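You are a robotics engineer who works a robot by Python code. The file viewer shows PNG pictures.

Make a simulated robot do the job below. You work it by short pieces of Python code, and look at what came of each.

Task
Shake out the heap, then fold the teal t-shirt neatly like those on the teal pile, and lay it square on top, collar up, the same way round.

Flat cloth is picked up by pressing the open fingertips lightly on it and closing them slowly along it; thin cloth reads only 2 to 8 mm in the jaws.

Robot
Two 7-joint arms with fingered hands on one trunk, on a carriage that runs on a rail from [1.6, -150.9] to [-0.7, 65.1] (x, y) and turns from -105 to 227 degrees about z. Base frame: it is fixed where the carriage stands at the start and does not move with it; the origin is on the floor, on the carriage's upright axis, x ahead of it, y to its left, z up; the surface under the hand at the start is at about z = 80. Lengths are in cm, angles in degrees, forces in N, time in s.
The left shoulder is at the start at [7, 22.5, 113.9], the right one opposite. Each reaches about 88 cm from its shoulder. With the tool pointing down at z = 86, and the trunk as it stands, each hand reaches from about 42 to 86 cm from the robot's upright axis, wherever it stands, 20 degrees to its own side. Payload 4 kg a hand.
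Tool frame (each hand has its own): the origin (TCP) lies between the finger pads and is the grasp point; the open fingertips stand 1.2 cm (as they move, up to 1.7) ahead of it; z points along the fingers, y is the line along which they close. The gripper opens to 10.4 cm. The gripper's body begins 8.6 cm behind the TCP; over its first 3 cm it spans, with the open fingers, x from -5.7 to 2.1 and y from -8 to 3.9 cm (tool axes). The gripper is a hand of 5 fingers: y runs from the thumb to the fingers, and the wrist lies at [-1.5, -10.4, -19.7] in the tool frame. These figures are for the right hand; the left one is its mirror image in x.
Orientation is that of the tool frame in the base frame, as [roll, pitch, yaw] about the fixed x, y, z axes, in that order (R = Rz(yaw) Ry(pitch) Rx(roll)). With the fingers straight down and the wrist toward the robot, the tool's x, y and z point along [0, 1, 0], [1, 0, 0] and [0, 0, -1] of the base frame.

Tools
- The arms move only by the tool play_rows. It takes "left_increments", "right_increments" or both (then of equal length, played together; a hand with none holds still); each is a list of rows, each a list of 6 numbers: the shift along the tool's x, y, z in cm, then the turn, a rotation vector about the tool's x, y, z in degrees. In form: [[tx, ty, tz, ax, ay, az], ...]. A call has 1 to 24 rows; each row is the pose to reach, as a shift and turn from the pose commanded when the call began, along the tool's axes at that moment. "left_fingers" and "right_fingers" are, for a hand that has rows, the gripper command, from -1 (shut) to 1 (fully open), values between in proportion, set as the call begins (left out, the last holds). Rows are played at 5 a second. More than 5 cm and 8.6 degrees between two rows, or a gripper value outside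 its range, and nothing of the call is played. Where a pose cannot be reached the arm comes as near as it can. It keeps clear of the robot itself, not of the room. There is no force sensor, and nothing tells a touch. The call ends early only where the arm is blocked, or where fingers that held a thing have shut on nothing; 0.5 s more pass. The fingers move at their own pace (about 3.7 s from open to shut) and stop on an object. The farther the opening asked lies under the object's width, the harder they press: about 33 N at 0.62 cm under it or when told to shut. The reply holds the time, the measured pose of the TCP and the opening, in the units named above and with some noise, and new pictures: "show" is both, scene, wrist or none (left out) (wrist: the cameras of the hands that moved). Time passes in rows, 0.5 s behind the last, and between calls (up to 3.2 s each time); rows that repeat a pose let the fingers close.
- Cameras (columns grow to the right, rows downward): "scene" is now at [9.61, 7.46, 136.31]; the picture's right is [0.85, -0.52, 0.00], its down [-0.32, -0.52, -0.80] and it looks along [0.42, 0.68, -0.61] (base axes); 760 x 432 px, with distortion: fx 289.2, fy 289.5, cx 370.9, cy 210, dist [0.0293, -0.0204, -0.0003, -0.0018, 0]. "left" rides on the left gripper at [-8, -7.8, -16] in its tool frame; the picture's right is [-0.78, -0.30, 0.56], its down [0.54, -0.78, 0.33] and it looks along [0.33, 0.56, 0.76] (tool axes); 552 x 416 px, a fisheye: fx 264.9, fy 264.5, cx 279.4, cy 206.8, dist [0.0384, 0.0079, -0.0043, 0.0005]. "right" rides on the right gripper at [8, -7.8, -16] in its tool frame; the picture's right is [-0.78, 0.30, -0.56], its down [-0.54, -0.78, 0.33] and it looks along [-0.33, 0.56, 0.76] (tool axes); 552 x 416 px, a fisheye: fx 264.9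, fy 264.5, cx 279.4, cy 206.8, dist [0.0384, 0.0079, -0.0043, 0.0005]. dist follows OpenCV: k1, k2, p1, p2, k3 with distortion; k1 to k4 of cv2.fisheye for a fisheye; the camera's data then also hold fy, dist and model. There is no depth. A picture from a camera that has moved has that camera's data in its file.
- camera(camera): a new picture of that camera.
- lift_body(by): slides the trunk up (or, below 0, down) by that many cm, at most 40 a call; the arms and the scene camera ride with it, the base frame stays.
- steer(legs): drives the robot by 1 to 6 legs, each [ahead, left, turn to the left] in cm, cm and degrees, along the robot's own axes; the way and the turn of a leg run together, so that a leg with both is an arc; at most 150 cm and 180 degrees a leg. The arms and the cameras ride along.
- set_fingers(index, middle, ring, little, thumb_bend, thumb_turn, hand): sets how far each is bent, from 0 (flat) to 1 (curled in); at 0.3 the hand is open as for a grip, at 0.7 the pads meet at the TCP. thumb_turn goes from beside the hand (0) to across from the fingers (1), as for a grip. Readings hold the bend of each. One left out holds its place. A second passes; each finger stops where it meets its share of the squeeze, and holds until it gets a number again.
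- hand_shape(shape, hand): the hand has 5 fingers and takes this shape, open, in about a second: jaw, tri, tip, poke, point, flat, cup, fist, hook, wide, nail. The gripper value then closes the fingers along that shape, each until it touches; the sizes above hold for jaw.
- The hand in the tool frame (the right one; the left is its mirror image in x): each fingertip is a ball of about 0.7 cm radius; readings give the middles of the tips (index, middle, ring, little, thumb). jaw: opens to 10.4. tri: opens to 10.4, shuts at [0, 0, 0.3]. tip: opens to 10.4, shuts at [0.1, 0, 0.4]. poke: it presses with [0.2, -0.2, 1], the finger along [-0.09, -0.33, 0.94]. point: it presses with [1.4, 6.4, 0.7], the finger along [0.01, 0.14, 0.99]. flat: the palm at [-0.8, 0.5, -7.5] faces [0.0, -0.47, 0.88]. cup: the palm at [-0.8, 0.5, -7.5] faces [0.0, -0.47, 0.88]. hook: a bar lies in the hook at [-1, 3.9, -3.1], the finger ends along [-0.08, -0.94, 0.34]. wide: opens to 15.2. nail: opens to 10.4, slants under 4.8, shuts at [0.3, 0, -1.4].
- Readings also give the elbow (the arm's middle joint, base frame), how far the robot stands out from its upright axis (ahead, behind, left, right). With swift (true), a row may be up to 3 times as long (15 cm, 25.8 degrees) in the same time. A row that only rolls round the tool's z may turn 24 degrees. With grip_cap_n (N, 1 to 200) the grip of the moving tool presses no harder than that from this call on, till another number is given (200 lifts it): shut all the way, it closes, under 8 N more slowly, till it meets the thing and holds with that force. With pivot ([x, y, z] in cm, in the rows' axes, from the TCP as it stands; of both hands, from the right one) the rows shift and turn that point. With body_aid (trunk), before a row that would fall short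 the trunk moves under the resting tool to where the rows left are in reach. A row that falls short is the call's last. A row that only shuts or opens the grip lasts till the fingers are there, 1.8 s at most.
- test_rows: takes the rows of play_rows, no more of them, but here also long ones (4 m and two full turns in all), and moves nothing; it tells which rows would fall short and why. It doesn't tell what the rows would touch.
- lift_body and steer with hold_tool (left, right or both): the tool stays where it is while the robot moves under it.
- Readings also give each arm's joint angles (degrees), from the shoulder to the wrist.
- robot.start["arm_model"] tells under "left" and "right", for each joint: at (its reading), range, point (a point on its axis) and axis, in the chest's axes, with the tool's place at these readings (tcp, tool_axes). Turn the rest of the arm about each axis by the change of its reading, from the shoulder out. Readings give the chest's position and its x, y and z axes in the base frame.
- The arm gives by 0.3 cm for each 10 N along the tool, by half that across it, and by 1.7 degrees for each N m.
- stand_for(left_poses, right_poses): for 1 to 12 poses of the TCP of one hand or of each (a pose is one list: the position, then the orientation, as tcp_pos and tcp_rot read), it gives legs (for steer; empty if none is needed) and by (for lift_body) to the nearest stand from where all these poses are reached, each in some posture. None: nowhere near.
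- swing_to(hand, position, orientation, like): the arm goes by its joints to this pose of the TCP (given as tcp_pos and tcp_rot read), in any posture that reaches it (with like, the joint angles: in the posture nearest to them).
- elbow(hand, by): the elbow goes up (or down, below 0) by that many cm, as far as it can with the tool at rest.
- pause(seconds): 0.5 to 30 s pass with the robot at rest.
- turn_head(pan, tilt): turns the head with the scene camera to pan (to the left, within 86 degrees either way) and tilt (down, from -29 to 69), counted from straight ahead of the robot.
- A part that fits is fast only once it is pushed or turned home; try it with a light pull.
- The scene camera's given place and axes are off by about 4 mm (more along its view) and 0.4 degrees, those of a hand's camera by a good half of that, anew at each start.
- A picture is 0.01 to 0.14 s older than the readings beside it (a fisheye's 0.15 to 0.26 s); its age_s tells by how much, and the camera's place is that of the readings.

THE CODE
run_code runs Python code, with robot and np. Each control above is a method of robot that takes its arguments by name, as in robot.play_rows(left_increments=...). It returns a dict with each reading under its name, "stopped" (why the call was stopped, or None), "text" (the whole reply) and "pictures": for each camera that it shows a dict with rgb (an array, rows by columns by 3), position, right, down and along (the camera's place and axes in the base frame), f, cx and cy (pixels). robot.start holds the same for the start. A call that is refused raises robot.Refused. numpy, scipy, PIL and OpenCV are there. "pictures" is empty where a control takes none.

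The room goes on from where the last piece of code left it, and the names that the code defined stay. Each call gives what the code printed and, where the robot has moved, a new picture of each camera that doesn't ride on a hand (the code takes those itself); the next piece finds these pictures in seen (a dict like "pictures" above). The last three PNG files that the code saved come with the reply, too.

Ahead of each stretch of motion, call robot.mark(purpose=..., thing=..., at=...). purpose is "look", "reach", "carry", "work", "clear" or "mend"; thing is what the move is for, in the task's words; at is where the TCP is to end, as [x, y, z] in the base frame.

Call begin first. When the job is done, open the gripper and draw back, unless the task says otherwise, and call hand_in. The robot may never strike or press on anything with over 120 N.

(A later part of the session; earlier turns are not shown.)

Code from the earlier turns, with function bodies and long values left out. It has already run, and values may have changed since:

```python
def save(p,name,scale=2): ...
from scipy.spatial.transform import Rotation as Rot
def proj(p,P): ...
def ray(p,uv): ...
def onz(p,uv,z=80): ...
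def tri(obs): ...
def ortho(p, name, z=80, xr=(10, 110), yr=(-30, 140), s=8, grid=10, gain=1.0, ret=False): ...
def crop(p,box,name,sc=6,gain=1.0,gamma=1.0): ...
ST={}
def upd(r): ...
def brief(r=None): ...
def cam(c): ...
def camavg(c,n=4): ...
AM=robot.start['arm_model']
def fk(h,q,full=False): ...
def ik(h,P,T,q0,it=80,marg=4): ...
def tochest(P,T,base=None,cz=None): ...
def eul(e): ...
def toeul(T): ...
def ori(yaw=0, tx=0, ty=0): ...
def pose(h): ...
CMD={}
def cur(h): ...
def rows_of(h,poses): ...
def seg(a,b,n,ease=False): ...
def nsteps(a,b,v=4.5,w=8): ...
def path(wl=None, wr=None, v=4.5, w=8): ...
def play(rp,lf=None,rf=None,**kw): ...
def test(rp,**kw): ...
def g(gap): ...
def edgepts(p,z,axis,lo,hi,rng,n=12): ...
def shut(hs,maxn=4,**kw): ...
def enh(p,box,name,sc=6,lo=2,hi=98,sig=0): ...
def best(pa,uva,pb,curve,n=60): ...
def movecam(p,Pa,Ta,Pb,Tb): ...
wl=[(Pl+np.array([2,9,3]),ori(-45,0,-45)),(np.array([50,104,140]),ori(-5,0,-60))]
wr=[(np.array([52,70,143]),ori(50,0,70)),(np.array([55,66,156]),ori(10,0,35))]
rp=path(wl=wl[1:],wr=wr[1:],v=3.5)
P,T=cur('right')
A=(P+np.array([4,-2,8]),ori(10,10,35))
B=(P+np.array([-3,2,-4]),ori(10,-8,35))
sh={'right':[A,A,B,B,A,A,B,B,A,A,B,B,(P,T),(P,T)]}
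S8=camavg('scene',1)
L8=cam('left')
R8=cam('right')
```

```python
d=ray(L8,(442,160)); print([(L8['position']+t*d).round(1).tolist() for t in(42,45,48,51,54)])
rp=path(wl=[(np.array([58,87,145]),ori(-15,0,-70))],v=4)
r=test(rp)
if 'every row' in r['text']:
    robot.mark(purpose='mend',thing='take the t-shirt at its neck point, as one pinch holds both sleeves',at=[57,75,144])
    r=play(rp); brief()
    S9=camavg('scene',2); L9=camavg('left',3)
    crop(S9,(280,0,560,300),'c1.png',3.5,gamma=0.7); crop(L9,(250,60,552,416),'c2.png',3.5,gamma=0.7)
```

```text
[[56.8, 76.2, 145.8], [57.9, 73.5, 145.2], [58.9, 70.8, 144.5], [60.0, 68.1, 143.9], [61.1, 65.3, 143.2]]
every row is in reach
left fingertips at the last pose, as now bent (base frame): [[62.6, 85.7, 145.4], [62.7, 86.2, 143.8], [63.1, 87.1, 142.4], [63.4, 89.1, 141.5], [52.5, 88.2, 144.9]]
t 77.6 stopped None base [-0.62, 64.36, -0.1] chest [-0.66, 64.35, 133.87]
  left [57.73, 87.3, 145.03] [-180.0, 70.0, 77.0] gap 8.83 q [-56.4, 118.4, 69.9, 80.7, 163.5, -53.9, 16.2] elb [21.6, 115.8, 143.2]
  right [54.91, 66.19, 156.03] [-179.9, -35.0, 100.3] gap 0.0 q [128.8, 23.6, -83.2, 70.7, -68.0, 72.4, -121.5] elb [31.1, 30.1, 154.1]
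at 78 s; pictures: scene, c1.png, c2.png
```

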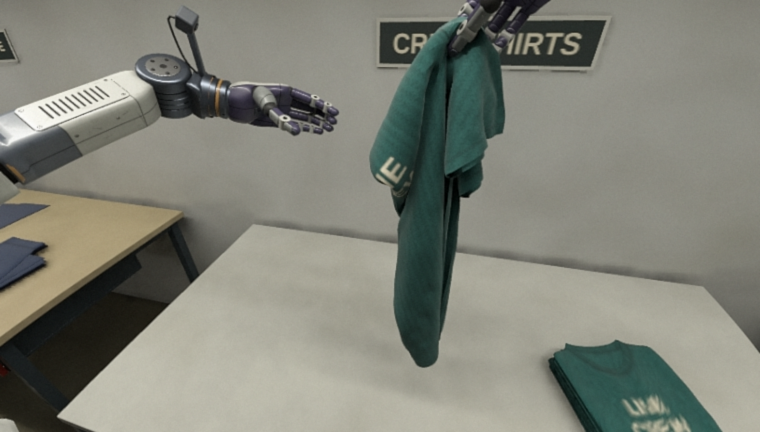

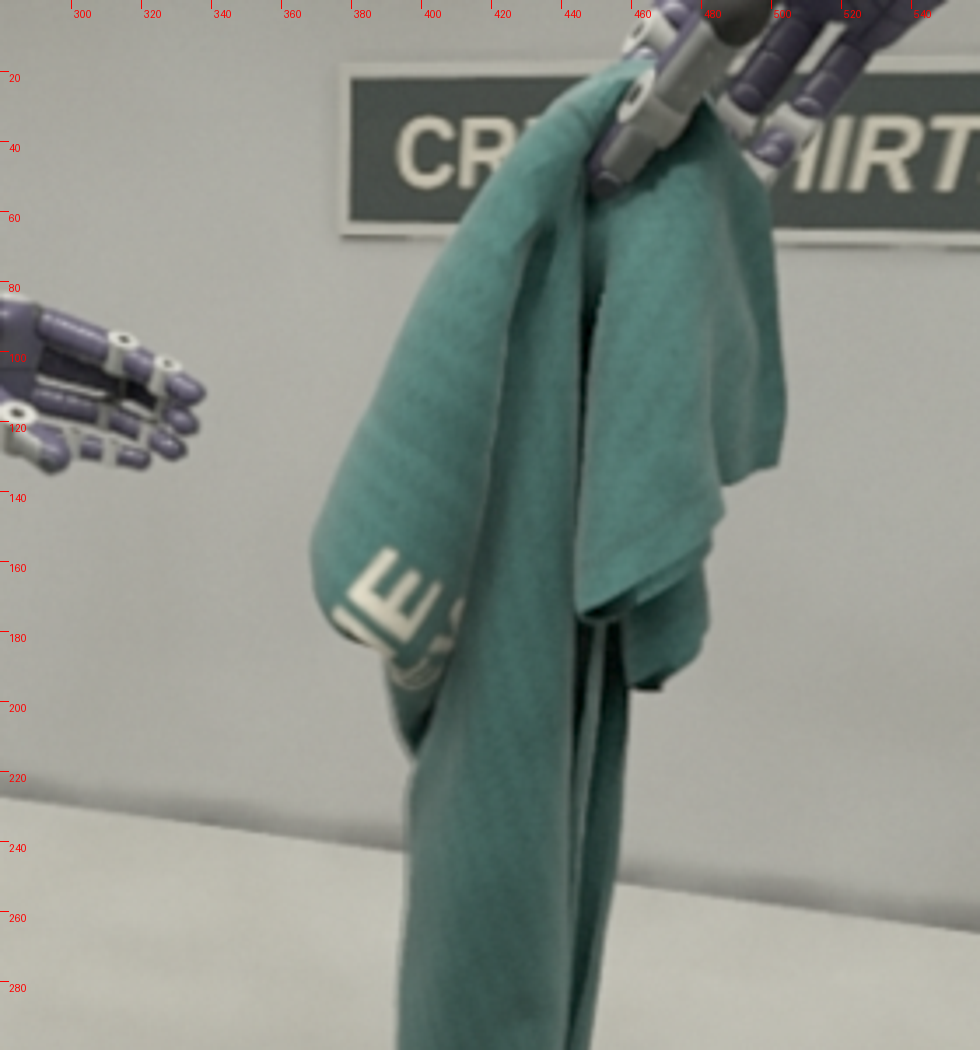

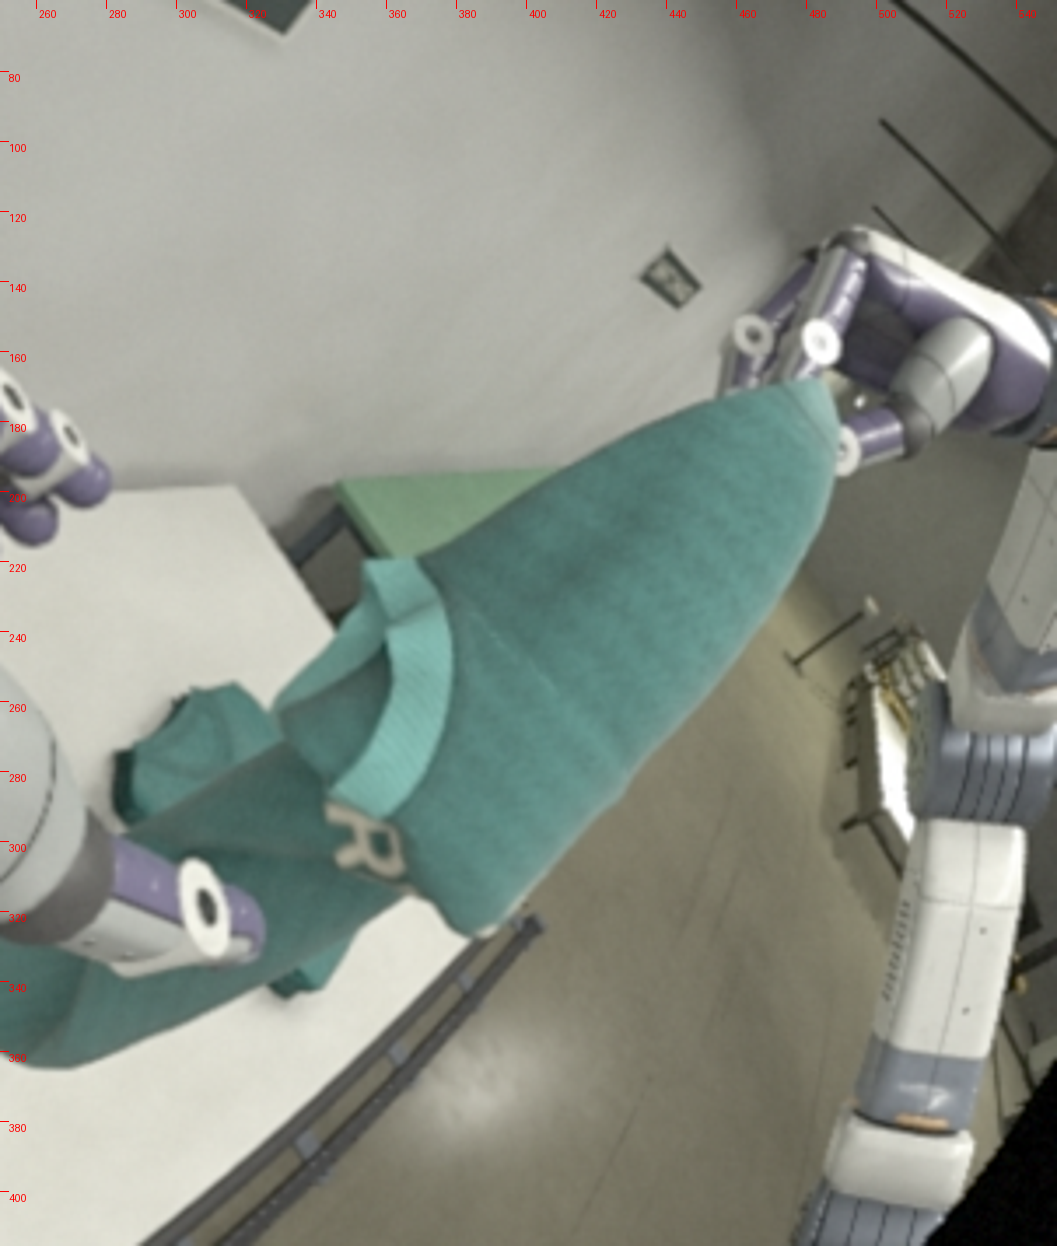

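```python
L8b=L8
crop(L8,(400,140,475,235),'c1.png',10,gamma=0.8); crop(L9,(315,205,410,320),'c2.png',9,gamma=0.8)
for a,b in[((431,158),(354,221)),((441,156),(367,220)),((429,195),(345,285)),((437,203),(363,293)),((414,189),(328,262)),((450,172),(378,250)),((443,163),(368,234))]:
    print(a,b,tri([(L8,a),(L9,b)]))
```

```text
(431, 158) (354, 221) (array([ 60.09853559,  72.0779037 , 143.64599639]), array([0.04, 0.04]))
(441, 156) (367, 220) (array([ 59.14357012,  71.84897114, 145.09614614]), array([0.02, 0.02]))
(429, 195) (345, 285) (array([ 53.99534619,  77.32878503, 141.16858728]), array([0.03, 0.03]))
(437, 203) (363, 293) (array([ 52.44865026,  75.7063381 , 141.15611145]), array([0.41, 0.41]))
(414, 189) (328, 262) (array([ 57.72969929,  73.98561922, 138.41647826]), array([0.02, 0.02]))
(450, 172) (378, 250) (array([ 55.30715223,  74.02978135, 145.06253111]), array([0.04, 0.04]))
(443, 163) (368, 234) (array([ 57.45230219,  73.44087697, 144.93209059]), array([0.04, 0.04]))
at 78 s; pictures: c1.png, c2.png
```

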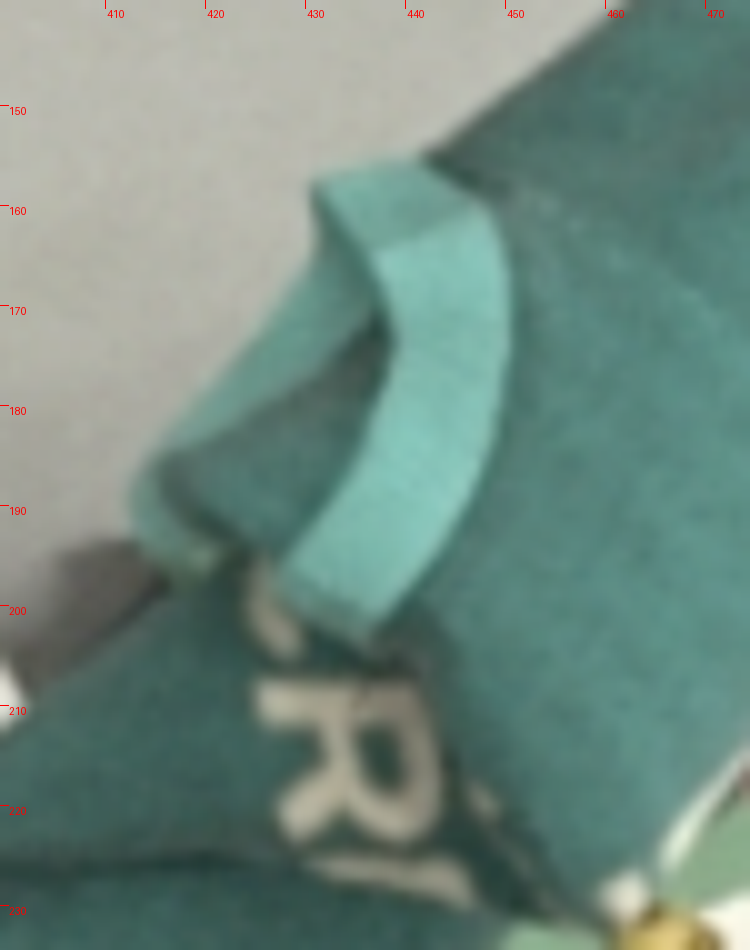

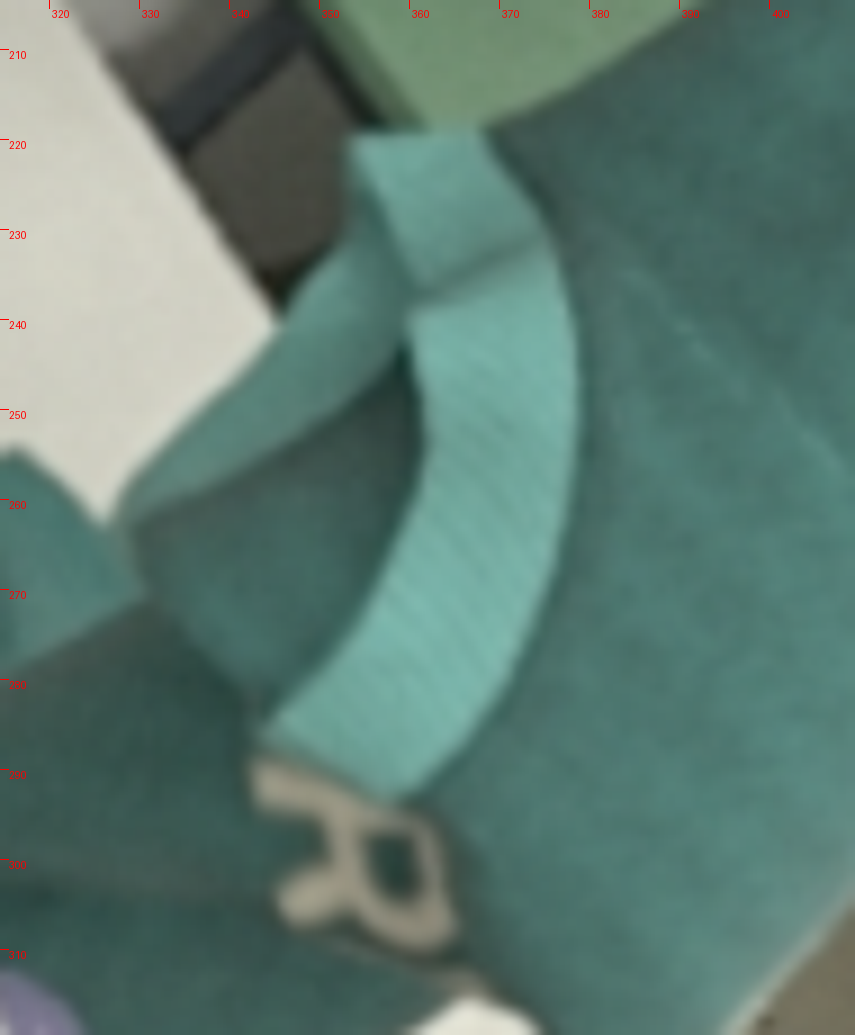

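```python
for yr,ty,P in((70,35,[54,66,156]),(85,35,[52,66,156]),(85,35,[48,66,154]),(100,35,[48,66,154])):
    print(yr,ty,P); r=test(path(wr=[(np.array(P),ori(yr,0,ty))]))
```

```text
70 35 [54, 66, 156]
right hand would fall short: row 7, 8 (row 7: joint 7 at its end (1 is at the shoulder); short by 0.1 cm and 8.0 degrees; the last pose is in reach with the trunk moved by 5.0 cm; with body_aid the robot looks for a place from which the rows are in reach)
right fingertips at the last pose, as now bent (base frame): [[53.3, 66.8, 156.0], [54.5, 66.2, 155.0], [55.9, 65.4, 154.4], [57.9, 65.0, 154.5], [53.5, 65.5, 155.8]]
85 35 [52, 66, 156]
right hand would fall short: row 7, 8, 9, 10 (row 7: joint 7 at its end (1 is at the shoulder); short by 0.2 cm and 6.0 degrees; the last pose is in reach with the trunk moved by 10.0 cm; with body_aid the robot looks for a place from which the rows are in reach)
right fingertips at the last pose, as now bent (base frame): [[51.2, 66.7, 156.0], [52.5, 66.4, 155.0], [54.0, 65.9, 154.4], [56.1, 66.0, 154.5], [51.7, 65.4, 155.7]]
85 35 [48, 66, 154]
right hand would fall short: row 9, 10 (row 9: joint 6, 7 at its end (1 is at the shoulder); short by 0.6 cm and 8.0 degrees; another posture of the arm reaches the last pose; with body_aid the robot looks for a place from which the rows are in reach)
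right fingertips at the last pose, as now bent (base frame): [[47.2, 66.6, 154.0], [48.5, 66.4, 153.0], [50.0, 65.9, 152.4], [52.1, 66.0, 152.6], [47.7, 65.4, 153.7]]
100 35 [48, 66, 154]
right hand would fall short: row 8, 9, 10, 11, 12 (row 8: joint 6, 7 at its end (1 is at the shoulder); short by 0.2 cm and 4.0 degrees; the last pose is in reach with the trunk moved by 10.0 cm; with body_aid the robot looks for a place from which the rows are in reach)
right fingertips at the last pose, as now bent (base frame): [[47.1, 66.4, 154.0], [48.4, 66.6, 153.0], [50.0, 66.5, 152.4], [52.0, 67.1, 152.5], [47.9, 65.4, 153.7]]
at 82 s; pictures: scene
```

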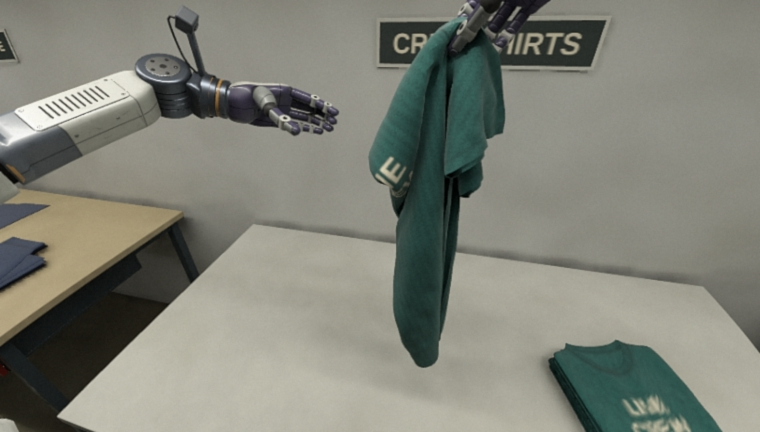

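```python
rp={'left':seg(cur('left'),(np.array([56,88,142]),ori(-35,0,-70)),11,True),'right':seg(cur('right'),(np.array([48,68,153]),ori(70,0,35)),11,True)}
r=test(rp)
if 'every row' in r['text']:
    P0,T0=pose('right')
    r=play(rp); brief()
    S10=camavg('scene',1); L10=camavg('left',2)
    crop(S10,(280,0,560,432),'c1.png',2.6,gamma=0.7); crop(L10,(250,60,552,416),'c2.png',3.5,gamma=0.7)
```

```text
left hand would fall short: row 7, 8, 9, 10, 11 (row 7: joint 1, 5 at its end (1 is at the shoulder); short by 0.5 cm and 3.0 degrees; another posture of the arm reaches the last pose; with body_aid the robot looks for a place from which the rows are in reach)
left fingertips at the last pose, as now bent (base frame): [[59.7, 85.0, 142.5], [60.0, 85.4, 140.8], [60.6, 86.2, 139.4], [61.7, 88.0, 138.5], [51.0, 90.9, 141.9]]
right fingertips at the last pose, as now bent (base frame): [[47.3, 68.8, 153.0], [48.6, 68.2, 152.0], [49.9, 67.3, 151.4], [51.9, 66.9, 151.6], [47.6, 67.4, 152.8]]
at 84 s; pictures: scene
```

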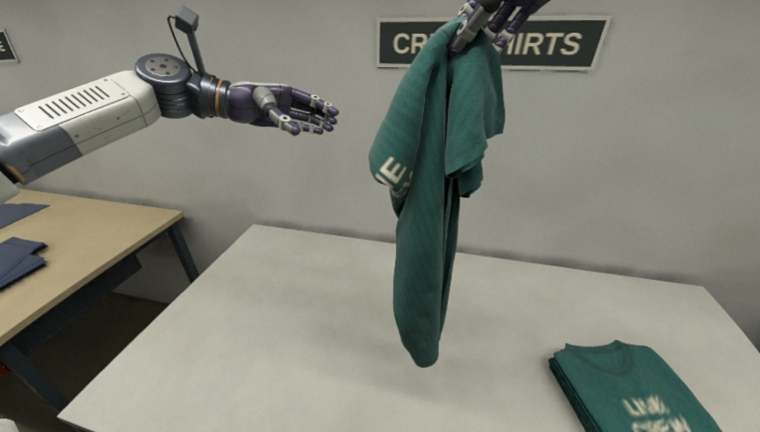

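```python
def margin(h,q):
    rg=np.array(AM[h]['range']); return np.minimum(q-rg[:,0],rg[:,1]-q)
def allik(h,P,T,base=None,cz=None,n=60,seed=0):
    p,t=tochest(P,T,base,cz); rng=np.random.default_rng(seed); rg=np.array(AM[h]['range']); out={}
    for i in range(n):
        q,e=ik(h,p,t,rng.uniform(rg[:,0],rg[:,1]),it=50,marg=1)
        if e<0.2:
            key=('A' if q[1]<90 else 'B')+('+' if q[5]>0 else '-')
            m=margin(h,q).min()
            if key not in out or m>out[key][0]: out[key]=(round(m),q.round().astype(int).tolist(),fk(h,q,True)[2][3].round().tolist())
    return out
b0=[-0.6,64.4,0]
for name,P,T,b,cz in[('neck',[45,75,141],ori(-45,0,-55),b0,134),('shoulder low',[52,72,118],ori(-10,0,-70),b0,140),('hold',[52,88,150],ori(0,0,-30),b0,140),
    ('table near',[38,100,82],ori(0),b0,114),('table far',[83,100,82],ori(0),b0,110),('table mid',[60,75,82],ori(-60),b0,114),('lay near',[38,42,83],ori(70),[0,25,45],118)]:
    print(name)
    for k,v in sorted(allik('left',np.array(P,float),T,b,cz,n=40).items()): print('   ',k,v)
```

```text
neck
    A+ (27, [72, 39, -30, 96, -61, 88, -143], [33.0, 43.0, -7.0])
    A- (24, [70, 36, -25, 96, 116, -91, 39], [34.0, 42.0, -8.0])
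    B+ (1, [-39, 132, 48, 96, 1, 60, 171], [23.0, 47.0, 18.0])
    B- (5, [-61, 125, 80, 96, 159, -63, 9], [26.0, 49.0, 10.0])
shoulder low
    A+ (37, [80, 58, -107, 107, 24, 11, 127], [26.0, 50.0, -4.0])
    A- (37, [17, 28, -14, 107, 82, -56, 33], [17.0, 38.0, -28.0])
    B+ (1, [-65, 146, 19, 107, 90, 42, 84], [34.0, 41.0, 10.0])
    B- (1, [-65, 146, 19, 107, -90, -42, -96], [34.0, 41.0, 10.0])
hold
    A+ (23, [94, 56, -45, 100, -88, 92, -125], [27.0, 50.0, 3.0])
    A- (25, [96, 58, -48, 100, 93, -90, 55], [26.0, 50.0, 3.0])
    B+ (15, [-10, 132, 28, 100, -40, 49, -146], [13.0, 47.0, 23.0])
    B- (20, [-15, 127, 37, 100, 132, -53, 39], [14.0, 49.0, 20.0])
table near
    A+ (5, [-19, 36, 21, 136, -143, 82, -167], [-0.0, 43.0, -26.0])
    A- (8, [-29, 55, 18, 136, 40, -69, 30], [-0.0, 51.0, -17.0])
    B+ (8, [19, 97, -51, 136, -150, 43, -109], [7.0, 56.0, 3.0])
    B- (8, [41, 95, -72, 136, 32, -45, 68], [7.0, 57.0, 1.0])
table far
table mid
    A+ (25, [39, 15, -22, 85, -130, 85, 147], [29.0, 31.0, -25.0])
    A- (59, [64, 37, -71, 85, 81, -55, -19], [33.0, 42.0, -12.0])
lay near
    A+ (5, [86, -18, -113, 93, -120, 97, -39], [39.0, 10.0, -3.0])
    A- (2, [65, -12, -98, 93, 37, -113, 126], [37.0, 13.0, -14.0])
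at 84 s; pictures: none, as the robot has not moved
```

```python
def swingpath(h,q1):
    q0=np.array(ST[h+'_joint angles']); b=ST['robot x, y, heading']; Rz=Rot.from_euler('z',b[2],degrees=True).as_matrix(); o=np.array([b[0],b[1],ST['chest position'][2]])
    for s in np.linspace(0,1,9):
        P,T,pts,_=fk(h,q0+(q1-q0)*s,True); print(round(s,2),(Rz@P+o).round(),(Rz@pts[3]+o).round(),(Rz@T[:,2]).round(2))
Tl=ori(-40,0,-60); Pl=np.array([53,87,146.])
q,e=ik('left',*tochest(Pl,Tl),[70,45,-30,90,116,-85,39]); print(q.round(),e)
swingpath('left',q)
```

```text
[  84.   40.  -30.   65.  121. -102.   25.] 0.013804548999587883
0.0 [ 58.  87. 145.] [ 22. 116. 143.] [-0.21 -0.91 -0.34]
0.12 [ 55.  99. 148.] [ 15. 119. 143.] [-0.04 -0.92 -0.4 ]
0.25 [ 51. 108. 148.] [ 10. 120. 140.] [ 0.08 -0.92 -0.37]
0.38 [ 47. 113. 145.] [  8. 121. 134.] [ 0.12 -0.95 -0.3 ]
0.5 [ 47. 115. 141.] [ 10. 120. 129.] [ 0.07 -0.97 -0.21]
0.62 [ 49. 111. 138.] [ 14. 119. 125.] [-0.06 -0.99 -0.16]
0.75 [ 51. 105. 139.] [ 21. 116. 124.] [-0.25 -0.95 -0.18]
0.88 [ 53.  96. 141.] [ 28. 112. 127.] [-0.44 -0.85 -0.29]
1.0 [ 53.  87. 146.] [ 33. 108. 133.] [-0.56 -0.66 -0.5 ]
at 84 s; pictures: none, as the robot has not moved
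```

```python
r=upd(robot.swing_to(hand='left',position=Pl.tolist(),orientation=toeul(Tl),like=q.round(1).tolist())); CMD.pop('left',None); brief()
rp={'right':seg(cur('right'),(np.array([48,67,153]),ori(70,0,35)),11,True)}
r=play(rp); brief()
S10=camavg('scene',1); L10=camavg('left',2)
crop(S10,(280,0,560,432),'c1.png',2.6,gamma=0.7); crop(L10,(250,60,552,416),'c2.png',3.5,gamma=0.7)
```

```text
Traceback (most recent call last):
  File "code40", line 1, in <module>
    r=upd(robot.swing_to(hand='left',position=Pl.tolist(),orientation=toeul(Tl),like=q.round(1).tolist())); CMD.pop('left',None); brief()
          ~~~~~~~~~~~~~~^^^^^^^^^^^^^^^^^^^^^^^^^^^^^^^^^^^^^^^^^^^^^^^^^^^^^^^^^^^^^^^^^^^^^^^^^^^^^^^^^
Refused: it found no way there; nothing moved
at 84 s; pictures: scene
```

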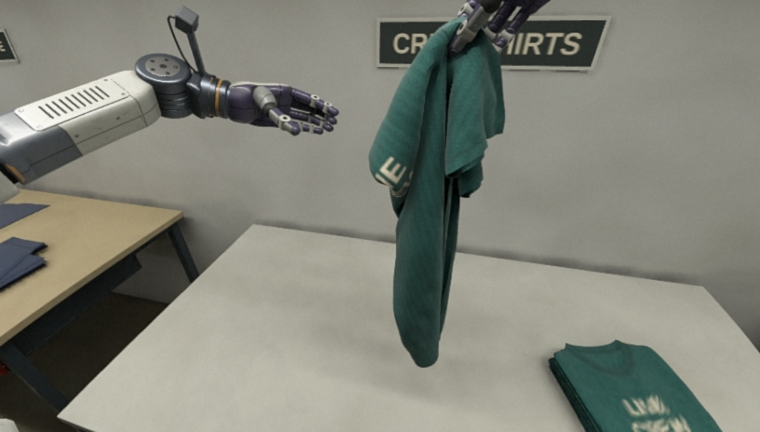

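```python
def swingdev(h,q1):
    q0=np.array(ST[h+'_joint angles']); Ps=np.array([fk(h,q0+(q1-q0)*s)[0] for s in np.linspace(0,1,21)])
    a,b=Ps[0],Ps[-1]; t=np.clip((Ps-a)@(b-a)/((b-a)@(b-a)),0,1)
    return np.linalg.norm(Ps-(a+t[:,None]*(b-a)),axis=1).max().round(1),(min(a[2],b[2])-Ps[:,2].min()).round(1)
for Pl in([53,92,143],[53,96,142],[52,100,141]):
  for yl in(-35,-20):
    for seed in([70,45,-30,90,116,-85,39],[30,55,10,90,116,-85,39]):
        Tl=ori(yl,0,-60); q,e=ik('left',*tochest(np.array(Pl,float),Tl),seed); print(Pl,yl,q.round(),round(e,2),swingdev('left',q))
```

```text
[53, 92, 143] -35 [  78.   47.  -27.   66.  121. -102.   23.] 0.01 (np.float64(23.2), np.float64(5.3))
[53, 92, 143] -35 [  75.   42.  -17.   66.  114. -106.   25.] 0.05 (np.float64(24.2), np.float64(5.9))
[53, 92, 143] -20 [ 72.  54. -24.  81. 117. -88.  34.] 0.0 (np.float64(19.4), np.float64(3.5))
[53, 92, 143] -20 [ 68.  48. -14.  81. 109. -95.  36.] 0.01 (np.float64(20.5), np.float64(4.3))
[53, 96, 142] -35 [  79.   48.  -27.   60.  121. -106.   18.] 0.04 (np.float64(21.0), np.float64(5.0))
[53, 96, 142] -35 [  76.   44.  -17.   60.  113. -111.   20.] 0.0 (np.float64(22.1), np.float64(5.5))
[53, 96, 142] -20 [ 71.  56. -23.  76. 118. -92.  29.] 0.01 (np.float64(17.2), np.float64(2.9))
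[53, 96, 142] -20 [ 68.  50. -12.  76. 110. -98.  31.] 0.01 (np.float64(18.3), np.float64(3.5))
[52, 100, 141] -35 [  79.   51.  -26.   56.  121. -110.   14.] 0.01 (np.float64(18.3), np.float64(4.3))
[52, 100, 141] -35 [  78.   50.  -24.   56.  120. -111.   14.] 0.05 (np.float64(18.4), np.float64(4.3))
[52, 100, 141] -20 [ 69.  59. -21.  72. 120. -96.  24.] 0.03 (np.float64(14.3), np.float64(2.1))
[52, 100, 141] -20 [  66.   53.  -10.   72.  112. -102.   27.] 0.01 (np.float64(15.5), np.float64(2.7))
at 84 s; pictures: none, as the robot has not moved
```

```python
Pl=np.array([53,96,143.]); Tl=ori(-20,0,-60); q,e=ik('left',*tochest(Pl,Tl),[72,60,-32,76,122,-88,29])
r=upd(robot.swing_to(hand='left',position=Pl.tolist(),orientation=toeul(Tl),like=q.round(1).tolist())); CMD.pop('left',None); brief()
rp={'left':seg(cur('left'),(np.array([52,85,145]),ori(-38,0,-62)),11,True),'right':seg(cur('right'),(np.array([48,67,153]),ori(70,0,35)),11,True)}
r=test(rp)
if 'every row' in r['text']:
    r=play(rp); brief()
    S10=camavg('scene',1); L10=camavg('left',2)
    crop(S10,(280,0,560,432),'c1.png',2.6,gamma=0.7); crop(L10,(250,60,552,416),'c2.png',3.5,gamma=0.7)
```

```text
t 90.7 stopped None base [-0.62, 64.36, -0.1] chest [-0.62, 64.32, 133.9]
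  left [52.97, 96.01, 143.0] [-179.6, 60.1, 70.3] gap 8.83 q [91.0, 66.0, -58.4, 74.4, 136.5, -81.7, 20.6] elb [21.7, 117.2, 135.2]
  right [54.95, 66.16, 156.01] [-179.9, -35.0, 100.3] gap 0.0 q [129.0, 23.6, -83.6, 70.8, -67.6, 72.1, -121.6] elb [31.0, 30.0, 154.2]
every row is in reach
left fingertips at the last pose, as now bent (base frame): [[55.8, 81.4, 145.4], [56.2, 81.9, 143.8], [57.0, 82.8, 142.5], [58.3, 84.6, 142.0], [47.7, 88.0, 144.8]]
right fingertips at the last pose, as now bent (base frame): [[47.3, 67.8, 153.0], [48.6, 67.2, 152.0], [49.9, 66.3, 151.4], [51.9, 65.9, 151.6], [47.6, 66.4, 152.8]]
t 93.7 stopped None base [-0.62, 64.36, -0.1] chest [-0.65, 64.33, 133.85]
  left [51.98, 85.02, 145.04] [179.6, 61.8, 51.5] gap 8.83 q [93.8, 52.2, -60.3, 72.8, 141.9, -85.0, 19.4] elb [28.4, 112.6, 136.3]
  right [47.94, 67.13, 153.03] [-180.0, -35.0, 160.2] gap 0.0 q [110.1, 8.5, -52.2, 49.4, -57.2, 102.2, -172.7] elb [37.7, 38.4, 146.6]
at 94 s; pictures: scene, c1.png, c2.png
```

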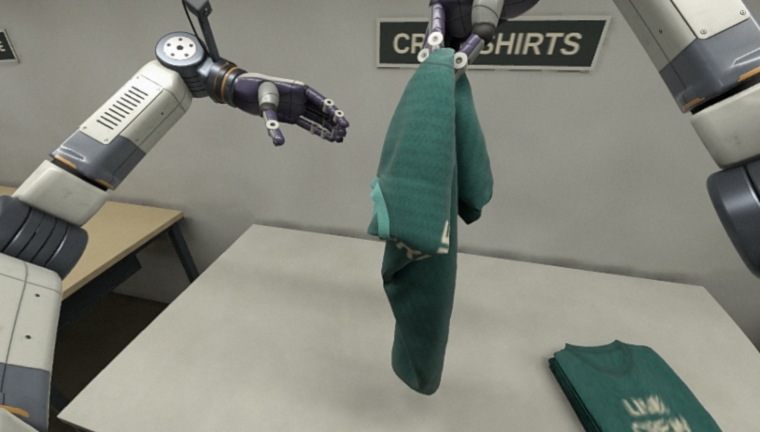

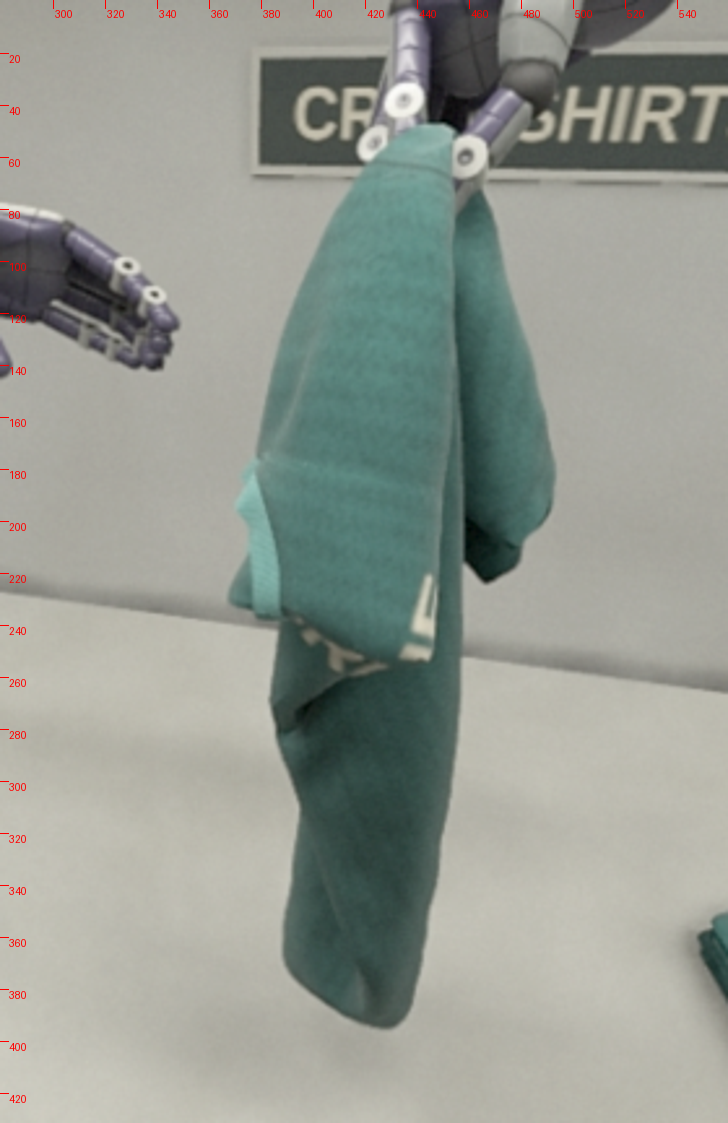

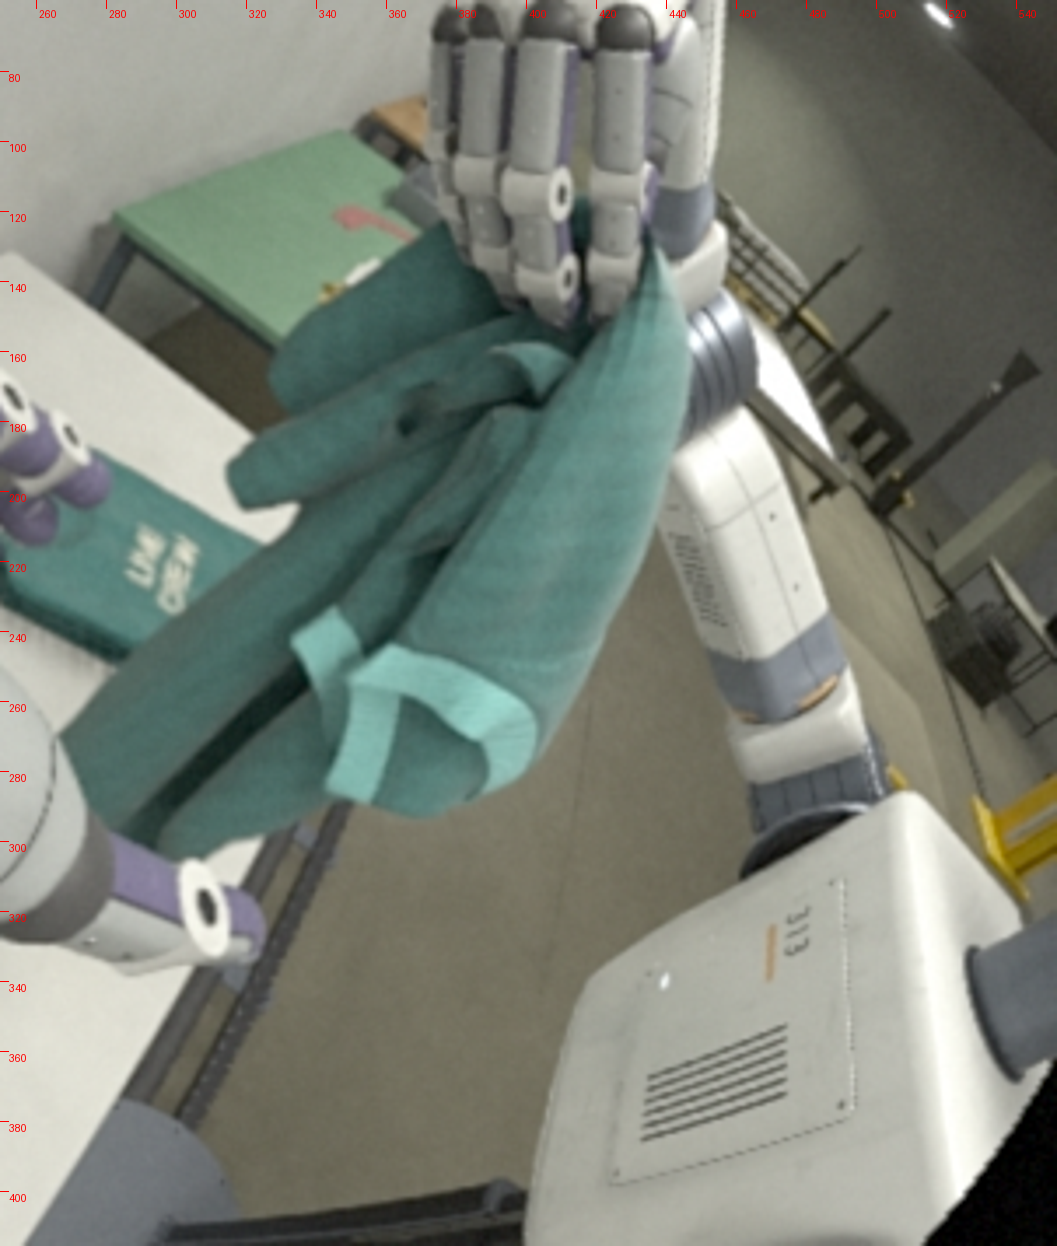

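```python
S10=camavg('scene',2); L10=camavg('left',3)
crop(S10,(355,150,470,290),'c1.png',7,gamma=0.7); crop(L10,(300,120,460,310),'c2.png',6,gamma=0.7)
Pb,Tb=pose('right')
L9m=movecam(L9,np.array([54.91,66.19,156.03]),eul([-179.9,-35,100.3]),Pb,Tb)
print(Tb@eul([-179.9,-35,100.3]).T@(np.array([59.6,72,144.4])-np.array([54.91,66.19,156.03]))+Pb)
```

```text
[ 45.27817397  74.11964742 141.40809778]
at 97 s; pictures: c1.png, c2.png
```

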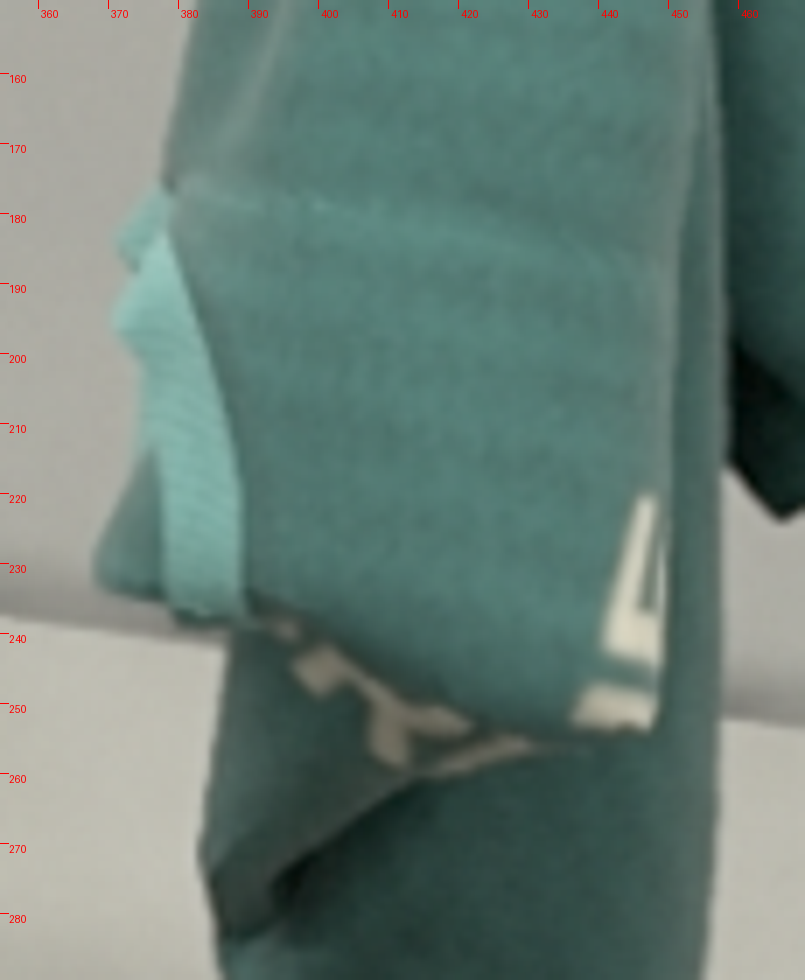

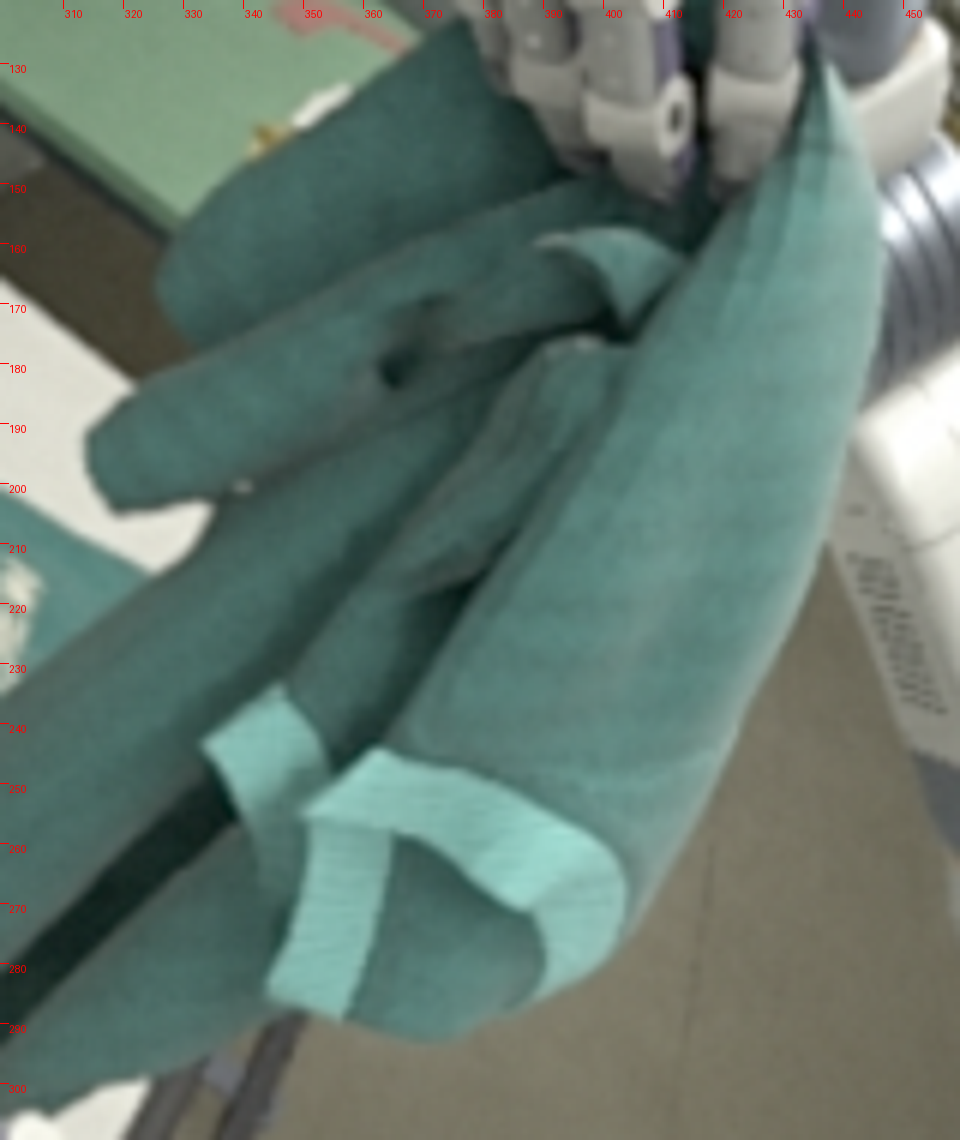

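```python
print('neck A tip',tri([(S10,(371,185)),(L10,(350,255))]))
print('neck A base',tri([(S10,(377.5,175)),(L10,(362,244))]))
print('front band kink',tri([(S10,(371,196)),(L10,(384,269))]),tri([(S10,(371,196)),(L10,(366,258))]))
print('front band base',best(S10,(379,183),L10,[(362,244),(380,249),(395,258),(403,266),(402,278)]))
print('front band low',best(S10,(383,237),L10,[(403,266),(402,278),(390,286),(375,293)]))
print('back fold',best(S10,(368,231),L10,[(344,284),(357,289),(372,293),(385,288)]))
for uv in[(333,243),(345,234),(344,284),(315,195),(395,178)]:
    d=ray(L10,uv); print(uv,[((L10['position']+t*d).round(1).tolist(),proj(S10,L10['position']+t*d).round().tolist()) for t in(30,33,36,39,42)])
```

```text
neck A tip (array([ 45.84453065,  74.46879149, 140.16653719]), array([0.18, 0.18]))
neck A base (array([ 45.64811098,  73.57656393, 141.79201283]), array([0.2, 0.2]))
front band kink (array([ 41.48228026,  73.4044048 , 141.01919695]), array([0.16, 0.16])) (array([ 43.72325961,  73.59949491, 140.16630137]), array([0.64, 0.64]))
front band base (array([ 41.3,  72.6, 142.8]), array([396.4, 259.4]), np.float64(0.09))
front band low (array([ 38.2,  71.4, 137.8]), array([388. , 286.9]), np.float64(0.07))
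back fold (array([ 39.9,  73.5, 137.1]), array([371.7, 292.9]), np.float64(0.08))
(333, 243) [([48.5, 75.1, 140.6], [372.0, 172.0]), ([48.1, 72.8, 138.7], [388.0, 188.0]), ([47.7, 70.5, 136.8], [403.0, 203.0]), ([47.4, 68.2, 134.9], [419.0, 218.0]), ([47.0, 65.9, 133.0], [434.0, 233.0])]
(345, 234) [([48.1, 74.1, 141.9], [379.0, 165.0]), ([47.7, 71.7, 140.2], [396.0, 180.0]), ([47.3, 69.3, 138.4], [412.0, 196.0]), ([46.9, 66.9, 136.6], [429.0, 211.0]), ([46.5, 64.5, 134.8], [445.0, 226.0])]
(344, 284) [([44.6, 77.4, 139.1], [348.0, 193.0]), ([43.9, 75.4, 137.0], [362.0, 211.0]), ([43.2, 73.3, 135.0], [376.0, 230.0]), ([42.4, 71.3, 132.9], [390.0, 248.0]), ([41.7, 69.2, 130.9], [403.0, 266.0])]
(315, 195) [([53.5, 73.2, 142.8], [393.0, 146.0]), ([53.6, 70.7, 141.1], [409.0, 158.0]), ([53.7, 68.2, 139.4], [425.0, 170.0]), ([53.9, 65.7, 137.7], [441.0, 181.0]), ([54.0, 63.3, 136.1], [456.0, 193.0])]
(395, 178) [([47.8, 70.2, 149.2], [413.0, 110.0]), ([47.3, 67.4, 148.2], [436.0, 121.0]), ([46.9, 64.6, 147.2], [460.0, 133.0]), ([46.5, 61.8, 146.1], [484.0, 146.0]), ([46.0, 59.0, 145.1], [509.0, 158.0])]
at 97 s; pictures: none, as the robot has not moved
```

```python
for yl,P in((-70,[55,78,146]),(-62,[55,79,146])):
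    rp={'left':seg(cur('left'),(np.array(P,float),ori(yl,0,-65)),6,True)}
    r=test(rp)
    if 'every row' in r['text']:
        r=play(rp); brief()
        S11=camavg('scene',1); L11=camavg('left',3)
        crop(L11,(250,60,552,416),'c2.png',3.5,gamma=0.7)
        break
```

```text
left hand would fall short: row 6 (row 6: joint 6 at its end (1 is at the shoulder); short by 0.6 cm and 2.0 degrees; the last pose is in reach with the trunk moved by 5.0 cm; with body_aid the robot looks for a place from which the rows are in reach)
left fingertips at the last pose, as now bent (base frame): [[56.3, 72.9, 146.4], [56.9, 73.1, 144.8], [58.0, 73.4, 143.5], [60.0, 74.3, 142.8], [53.0, 82.9, 145.9]]
every row is in reach
left fingertips at the last pose, as now bent (base frame): [[57.0, 74.2, 146.4], [57.6, 74.5, 144.8], [58.6, 74.9, 143.5], [60.5, 76.0, 142.8], [52.3, 83.5, 145.9]]
t 98.4 stopped None base [-0.62, 64.35, -0.1] chest [-0.63, 64.29, 133.85]
  left [55.06, 78.94, 145.97] [-179.8, 64.8, 28.3] gap 8.83 q [98.8, 24.9, -60.4, 37.0, 144.0, -110.1, 5.6] elb [37.4, 99.6, 139.7]
  right [47.95, 67.09, 153.04] [-179.9, -35.0, 160.1] gap 0.0 q [110.1, 8.4, -52.3, 49.3, -57.2, 102.3, -172.7] elb [37.7, 38.4, 146.7]
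at 99 s; pictures: scene, c2.png
```

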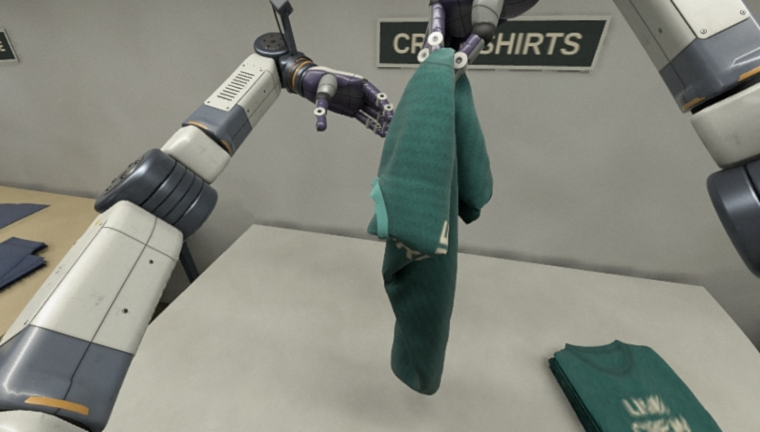

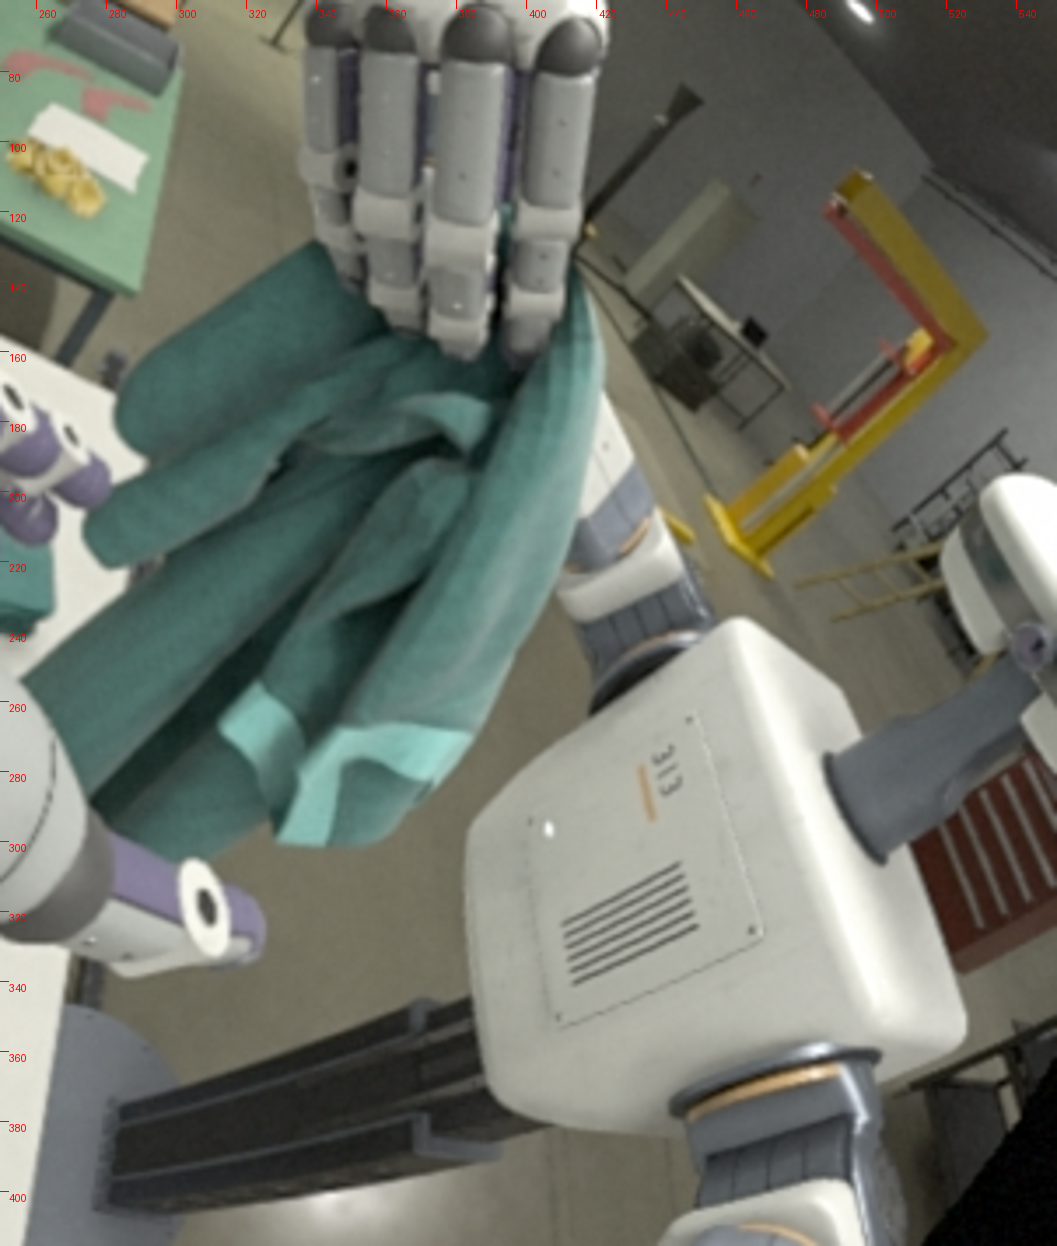

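```python
crop(L11,(265,130,435,315),'c2.png',6,gamma=0.7)
for nm,a,b in[('A tip',(350,255),(335,281)),('A base',(362,244),(346,268)),('B tip',(333,243),(312,266)),('B base',(345,234),(324,255)),('B sh top',(395,176),(373,191)),('flap tip',(388,160),(361,176)),('flap low',(404,175),(383,190)),('B cuff low',(319,205),(280,222)),('B cuff',(314,193),(274,208)),('A cuff',(326,166),(283,176)),('back fold',(344,284),(329,301)),('B mid',(362,215),(340,232))]:
    print(nm,*[np.round(x,1) for x in tri([(L10,a),(L11,b)])])
edge11=[(346,268),(356,250),(370,225),(384,198),(398,168)]
for uv in[(371,227),(382,210),(394,192),(405,176)]: print(uv,best(L10,uv,L11,edge11))
```

```text
A tip [ 46.1  74.9 140.6] [0.1 0.1]
A base [ 45.9  74.1 142.3] [0.1 0.1]
B tip [ 48.1  72.6 138.6] [0. 0.]
B base [ 47.7  72.  140.5] [0.1 0.1]
B sh top [ 47.8  69.8 149.4] [0.1 0.1]
flap tip [ 49.6  69.  149.9] [0.1 0.1]
flap low [ 47.2  70.1 150.2] [0. 0.]
B cuff low [ 52.5  66.9 137.6] [0. 0.]
B cuff [ 54.1  66.  138.3] [0.2 0.2]
A cuff [ 55.1  64.4 142.1] [0.2 0.2]
back fold [ 43.6  74.5 136.1] [0.1 0.1]
B mid [ 47.6  70.7 143.3] [0.2 0.2]
(371, 227) (array([ 46.5,  73.5, 144.5]), array([355.5, 250.9]), np.float64(0.18))
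(382, 210) (array([ 46.8,  72.8, 146.6]), array([365.7, 232.6]), np.float64(0.39))
(394, 192) (array([ 47.1,  71.9, 148.6]), array([376.2, 213.1]), np.float64(0.07))
(405, 176) (array([ 47.3,  71. , 150.5]), array([385.7, 194.4]), np.float64(0.09))
at 99 s; pictures: c2.png
```

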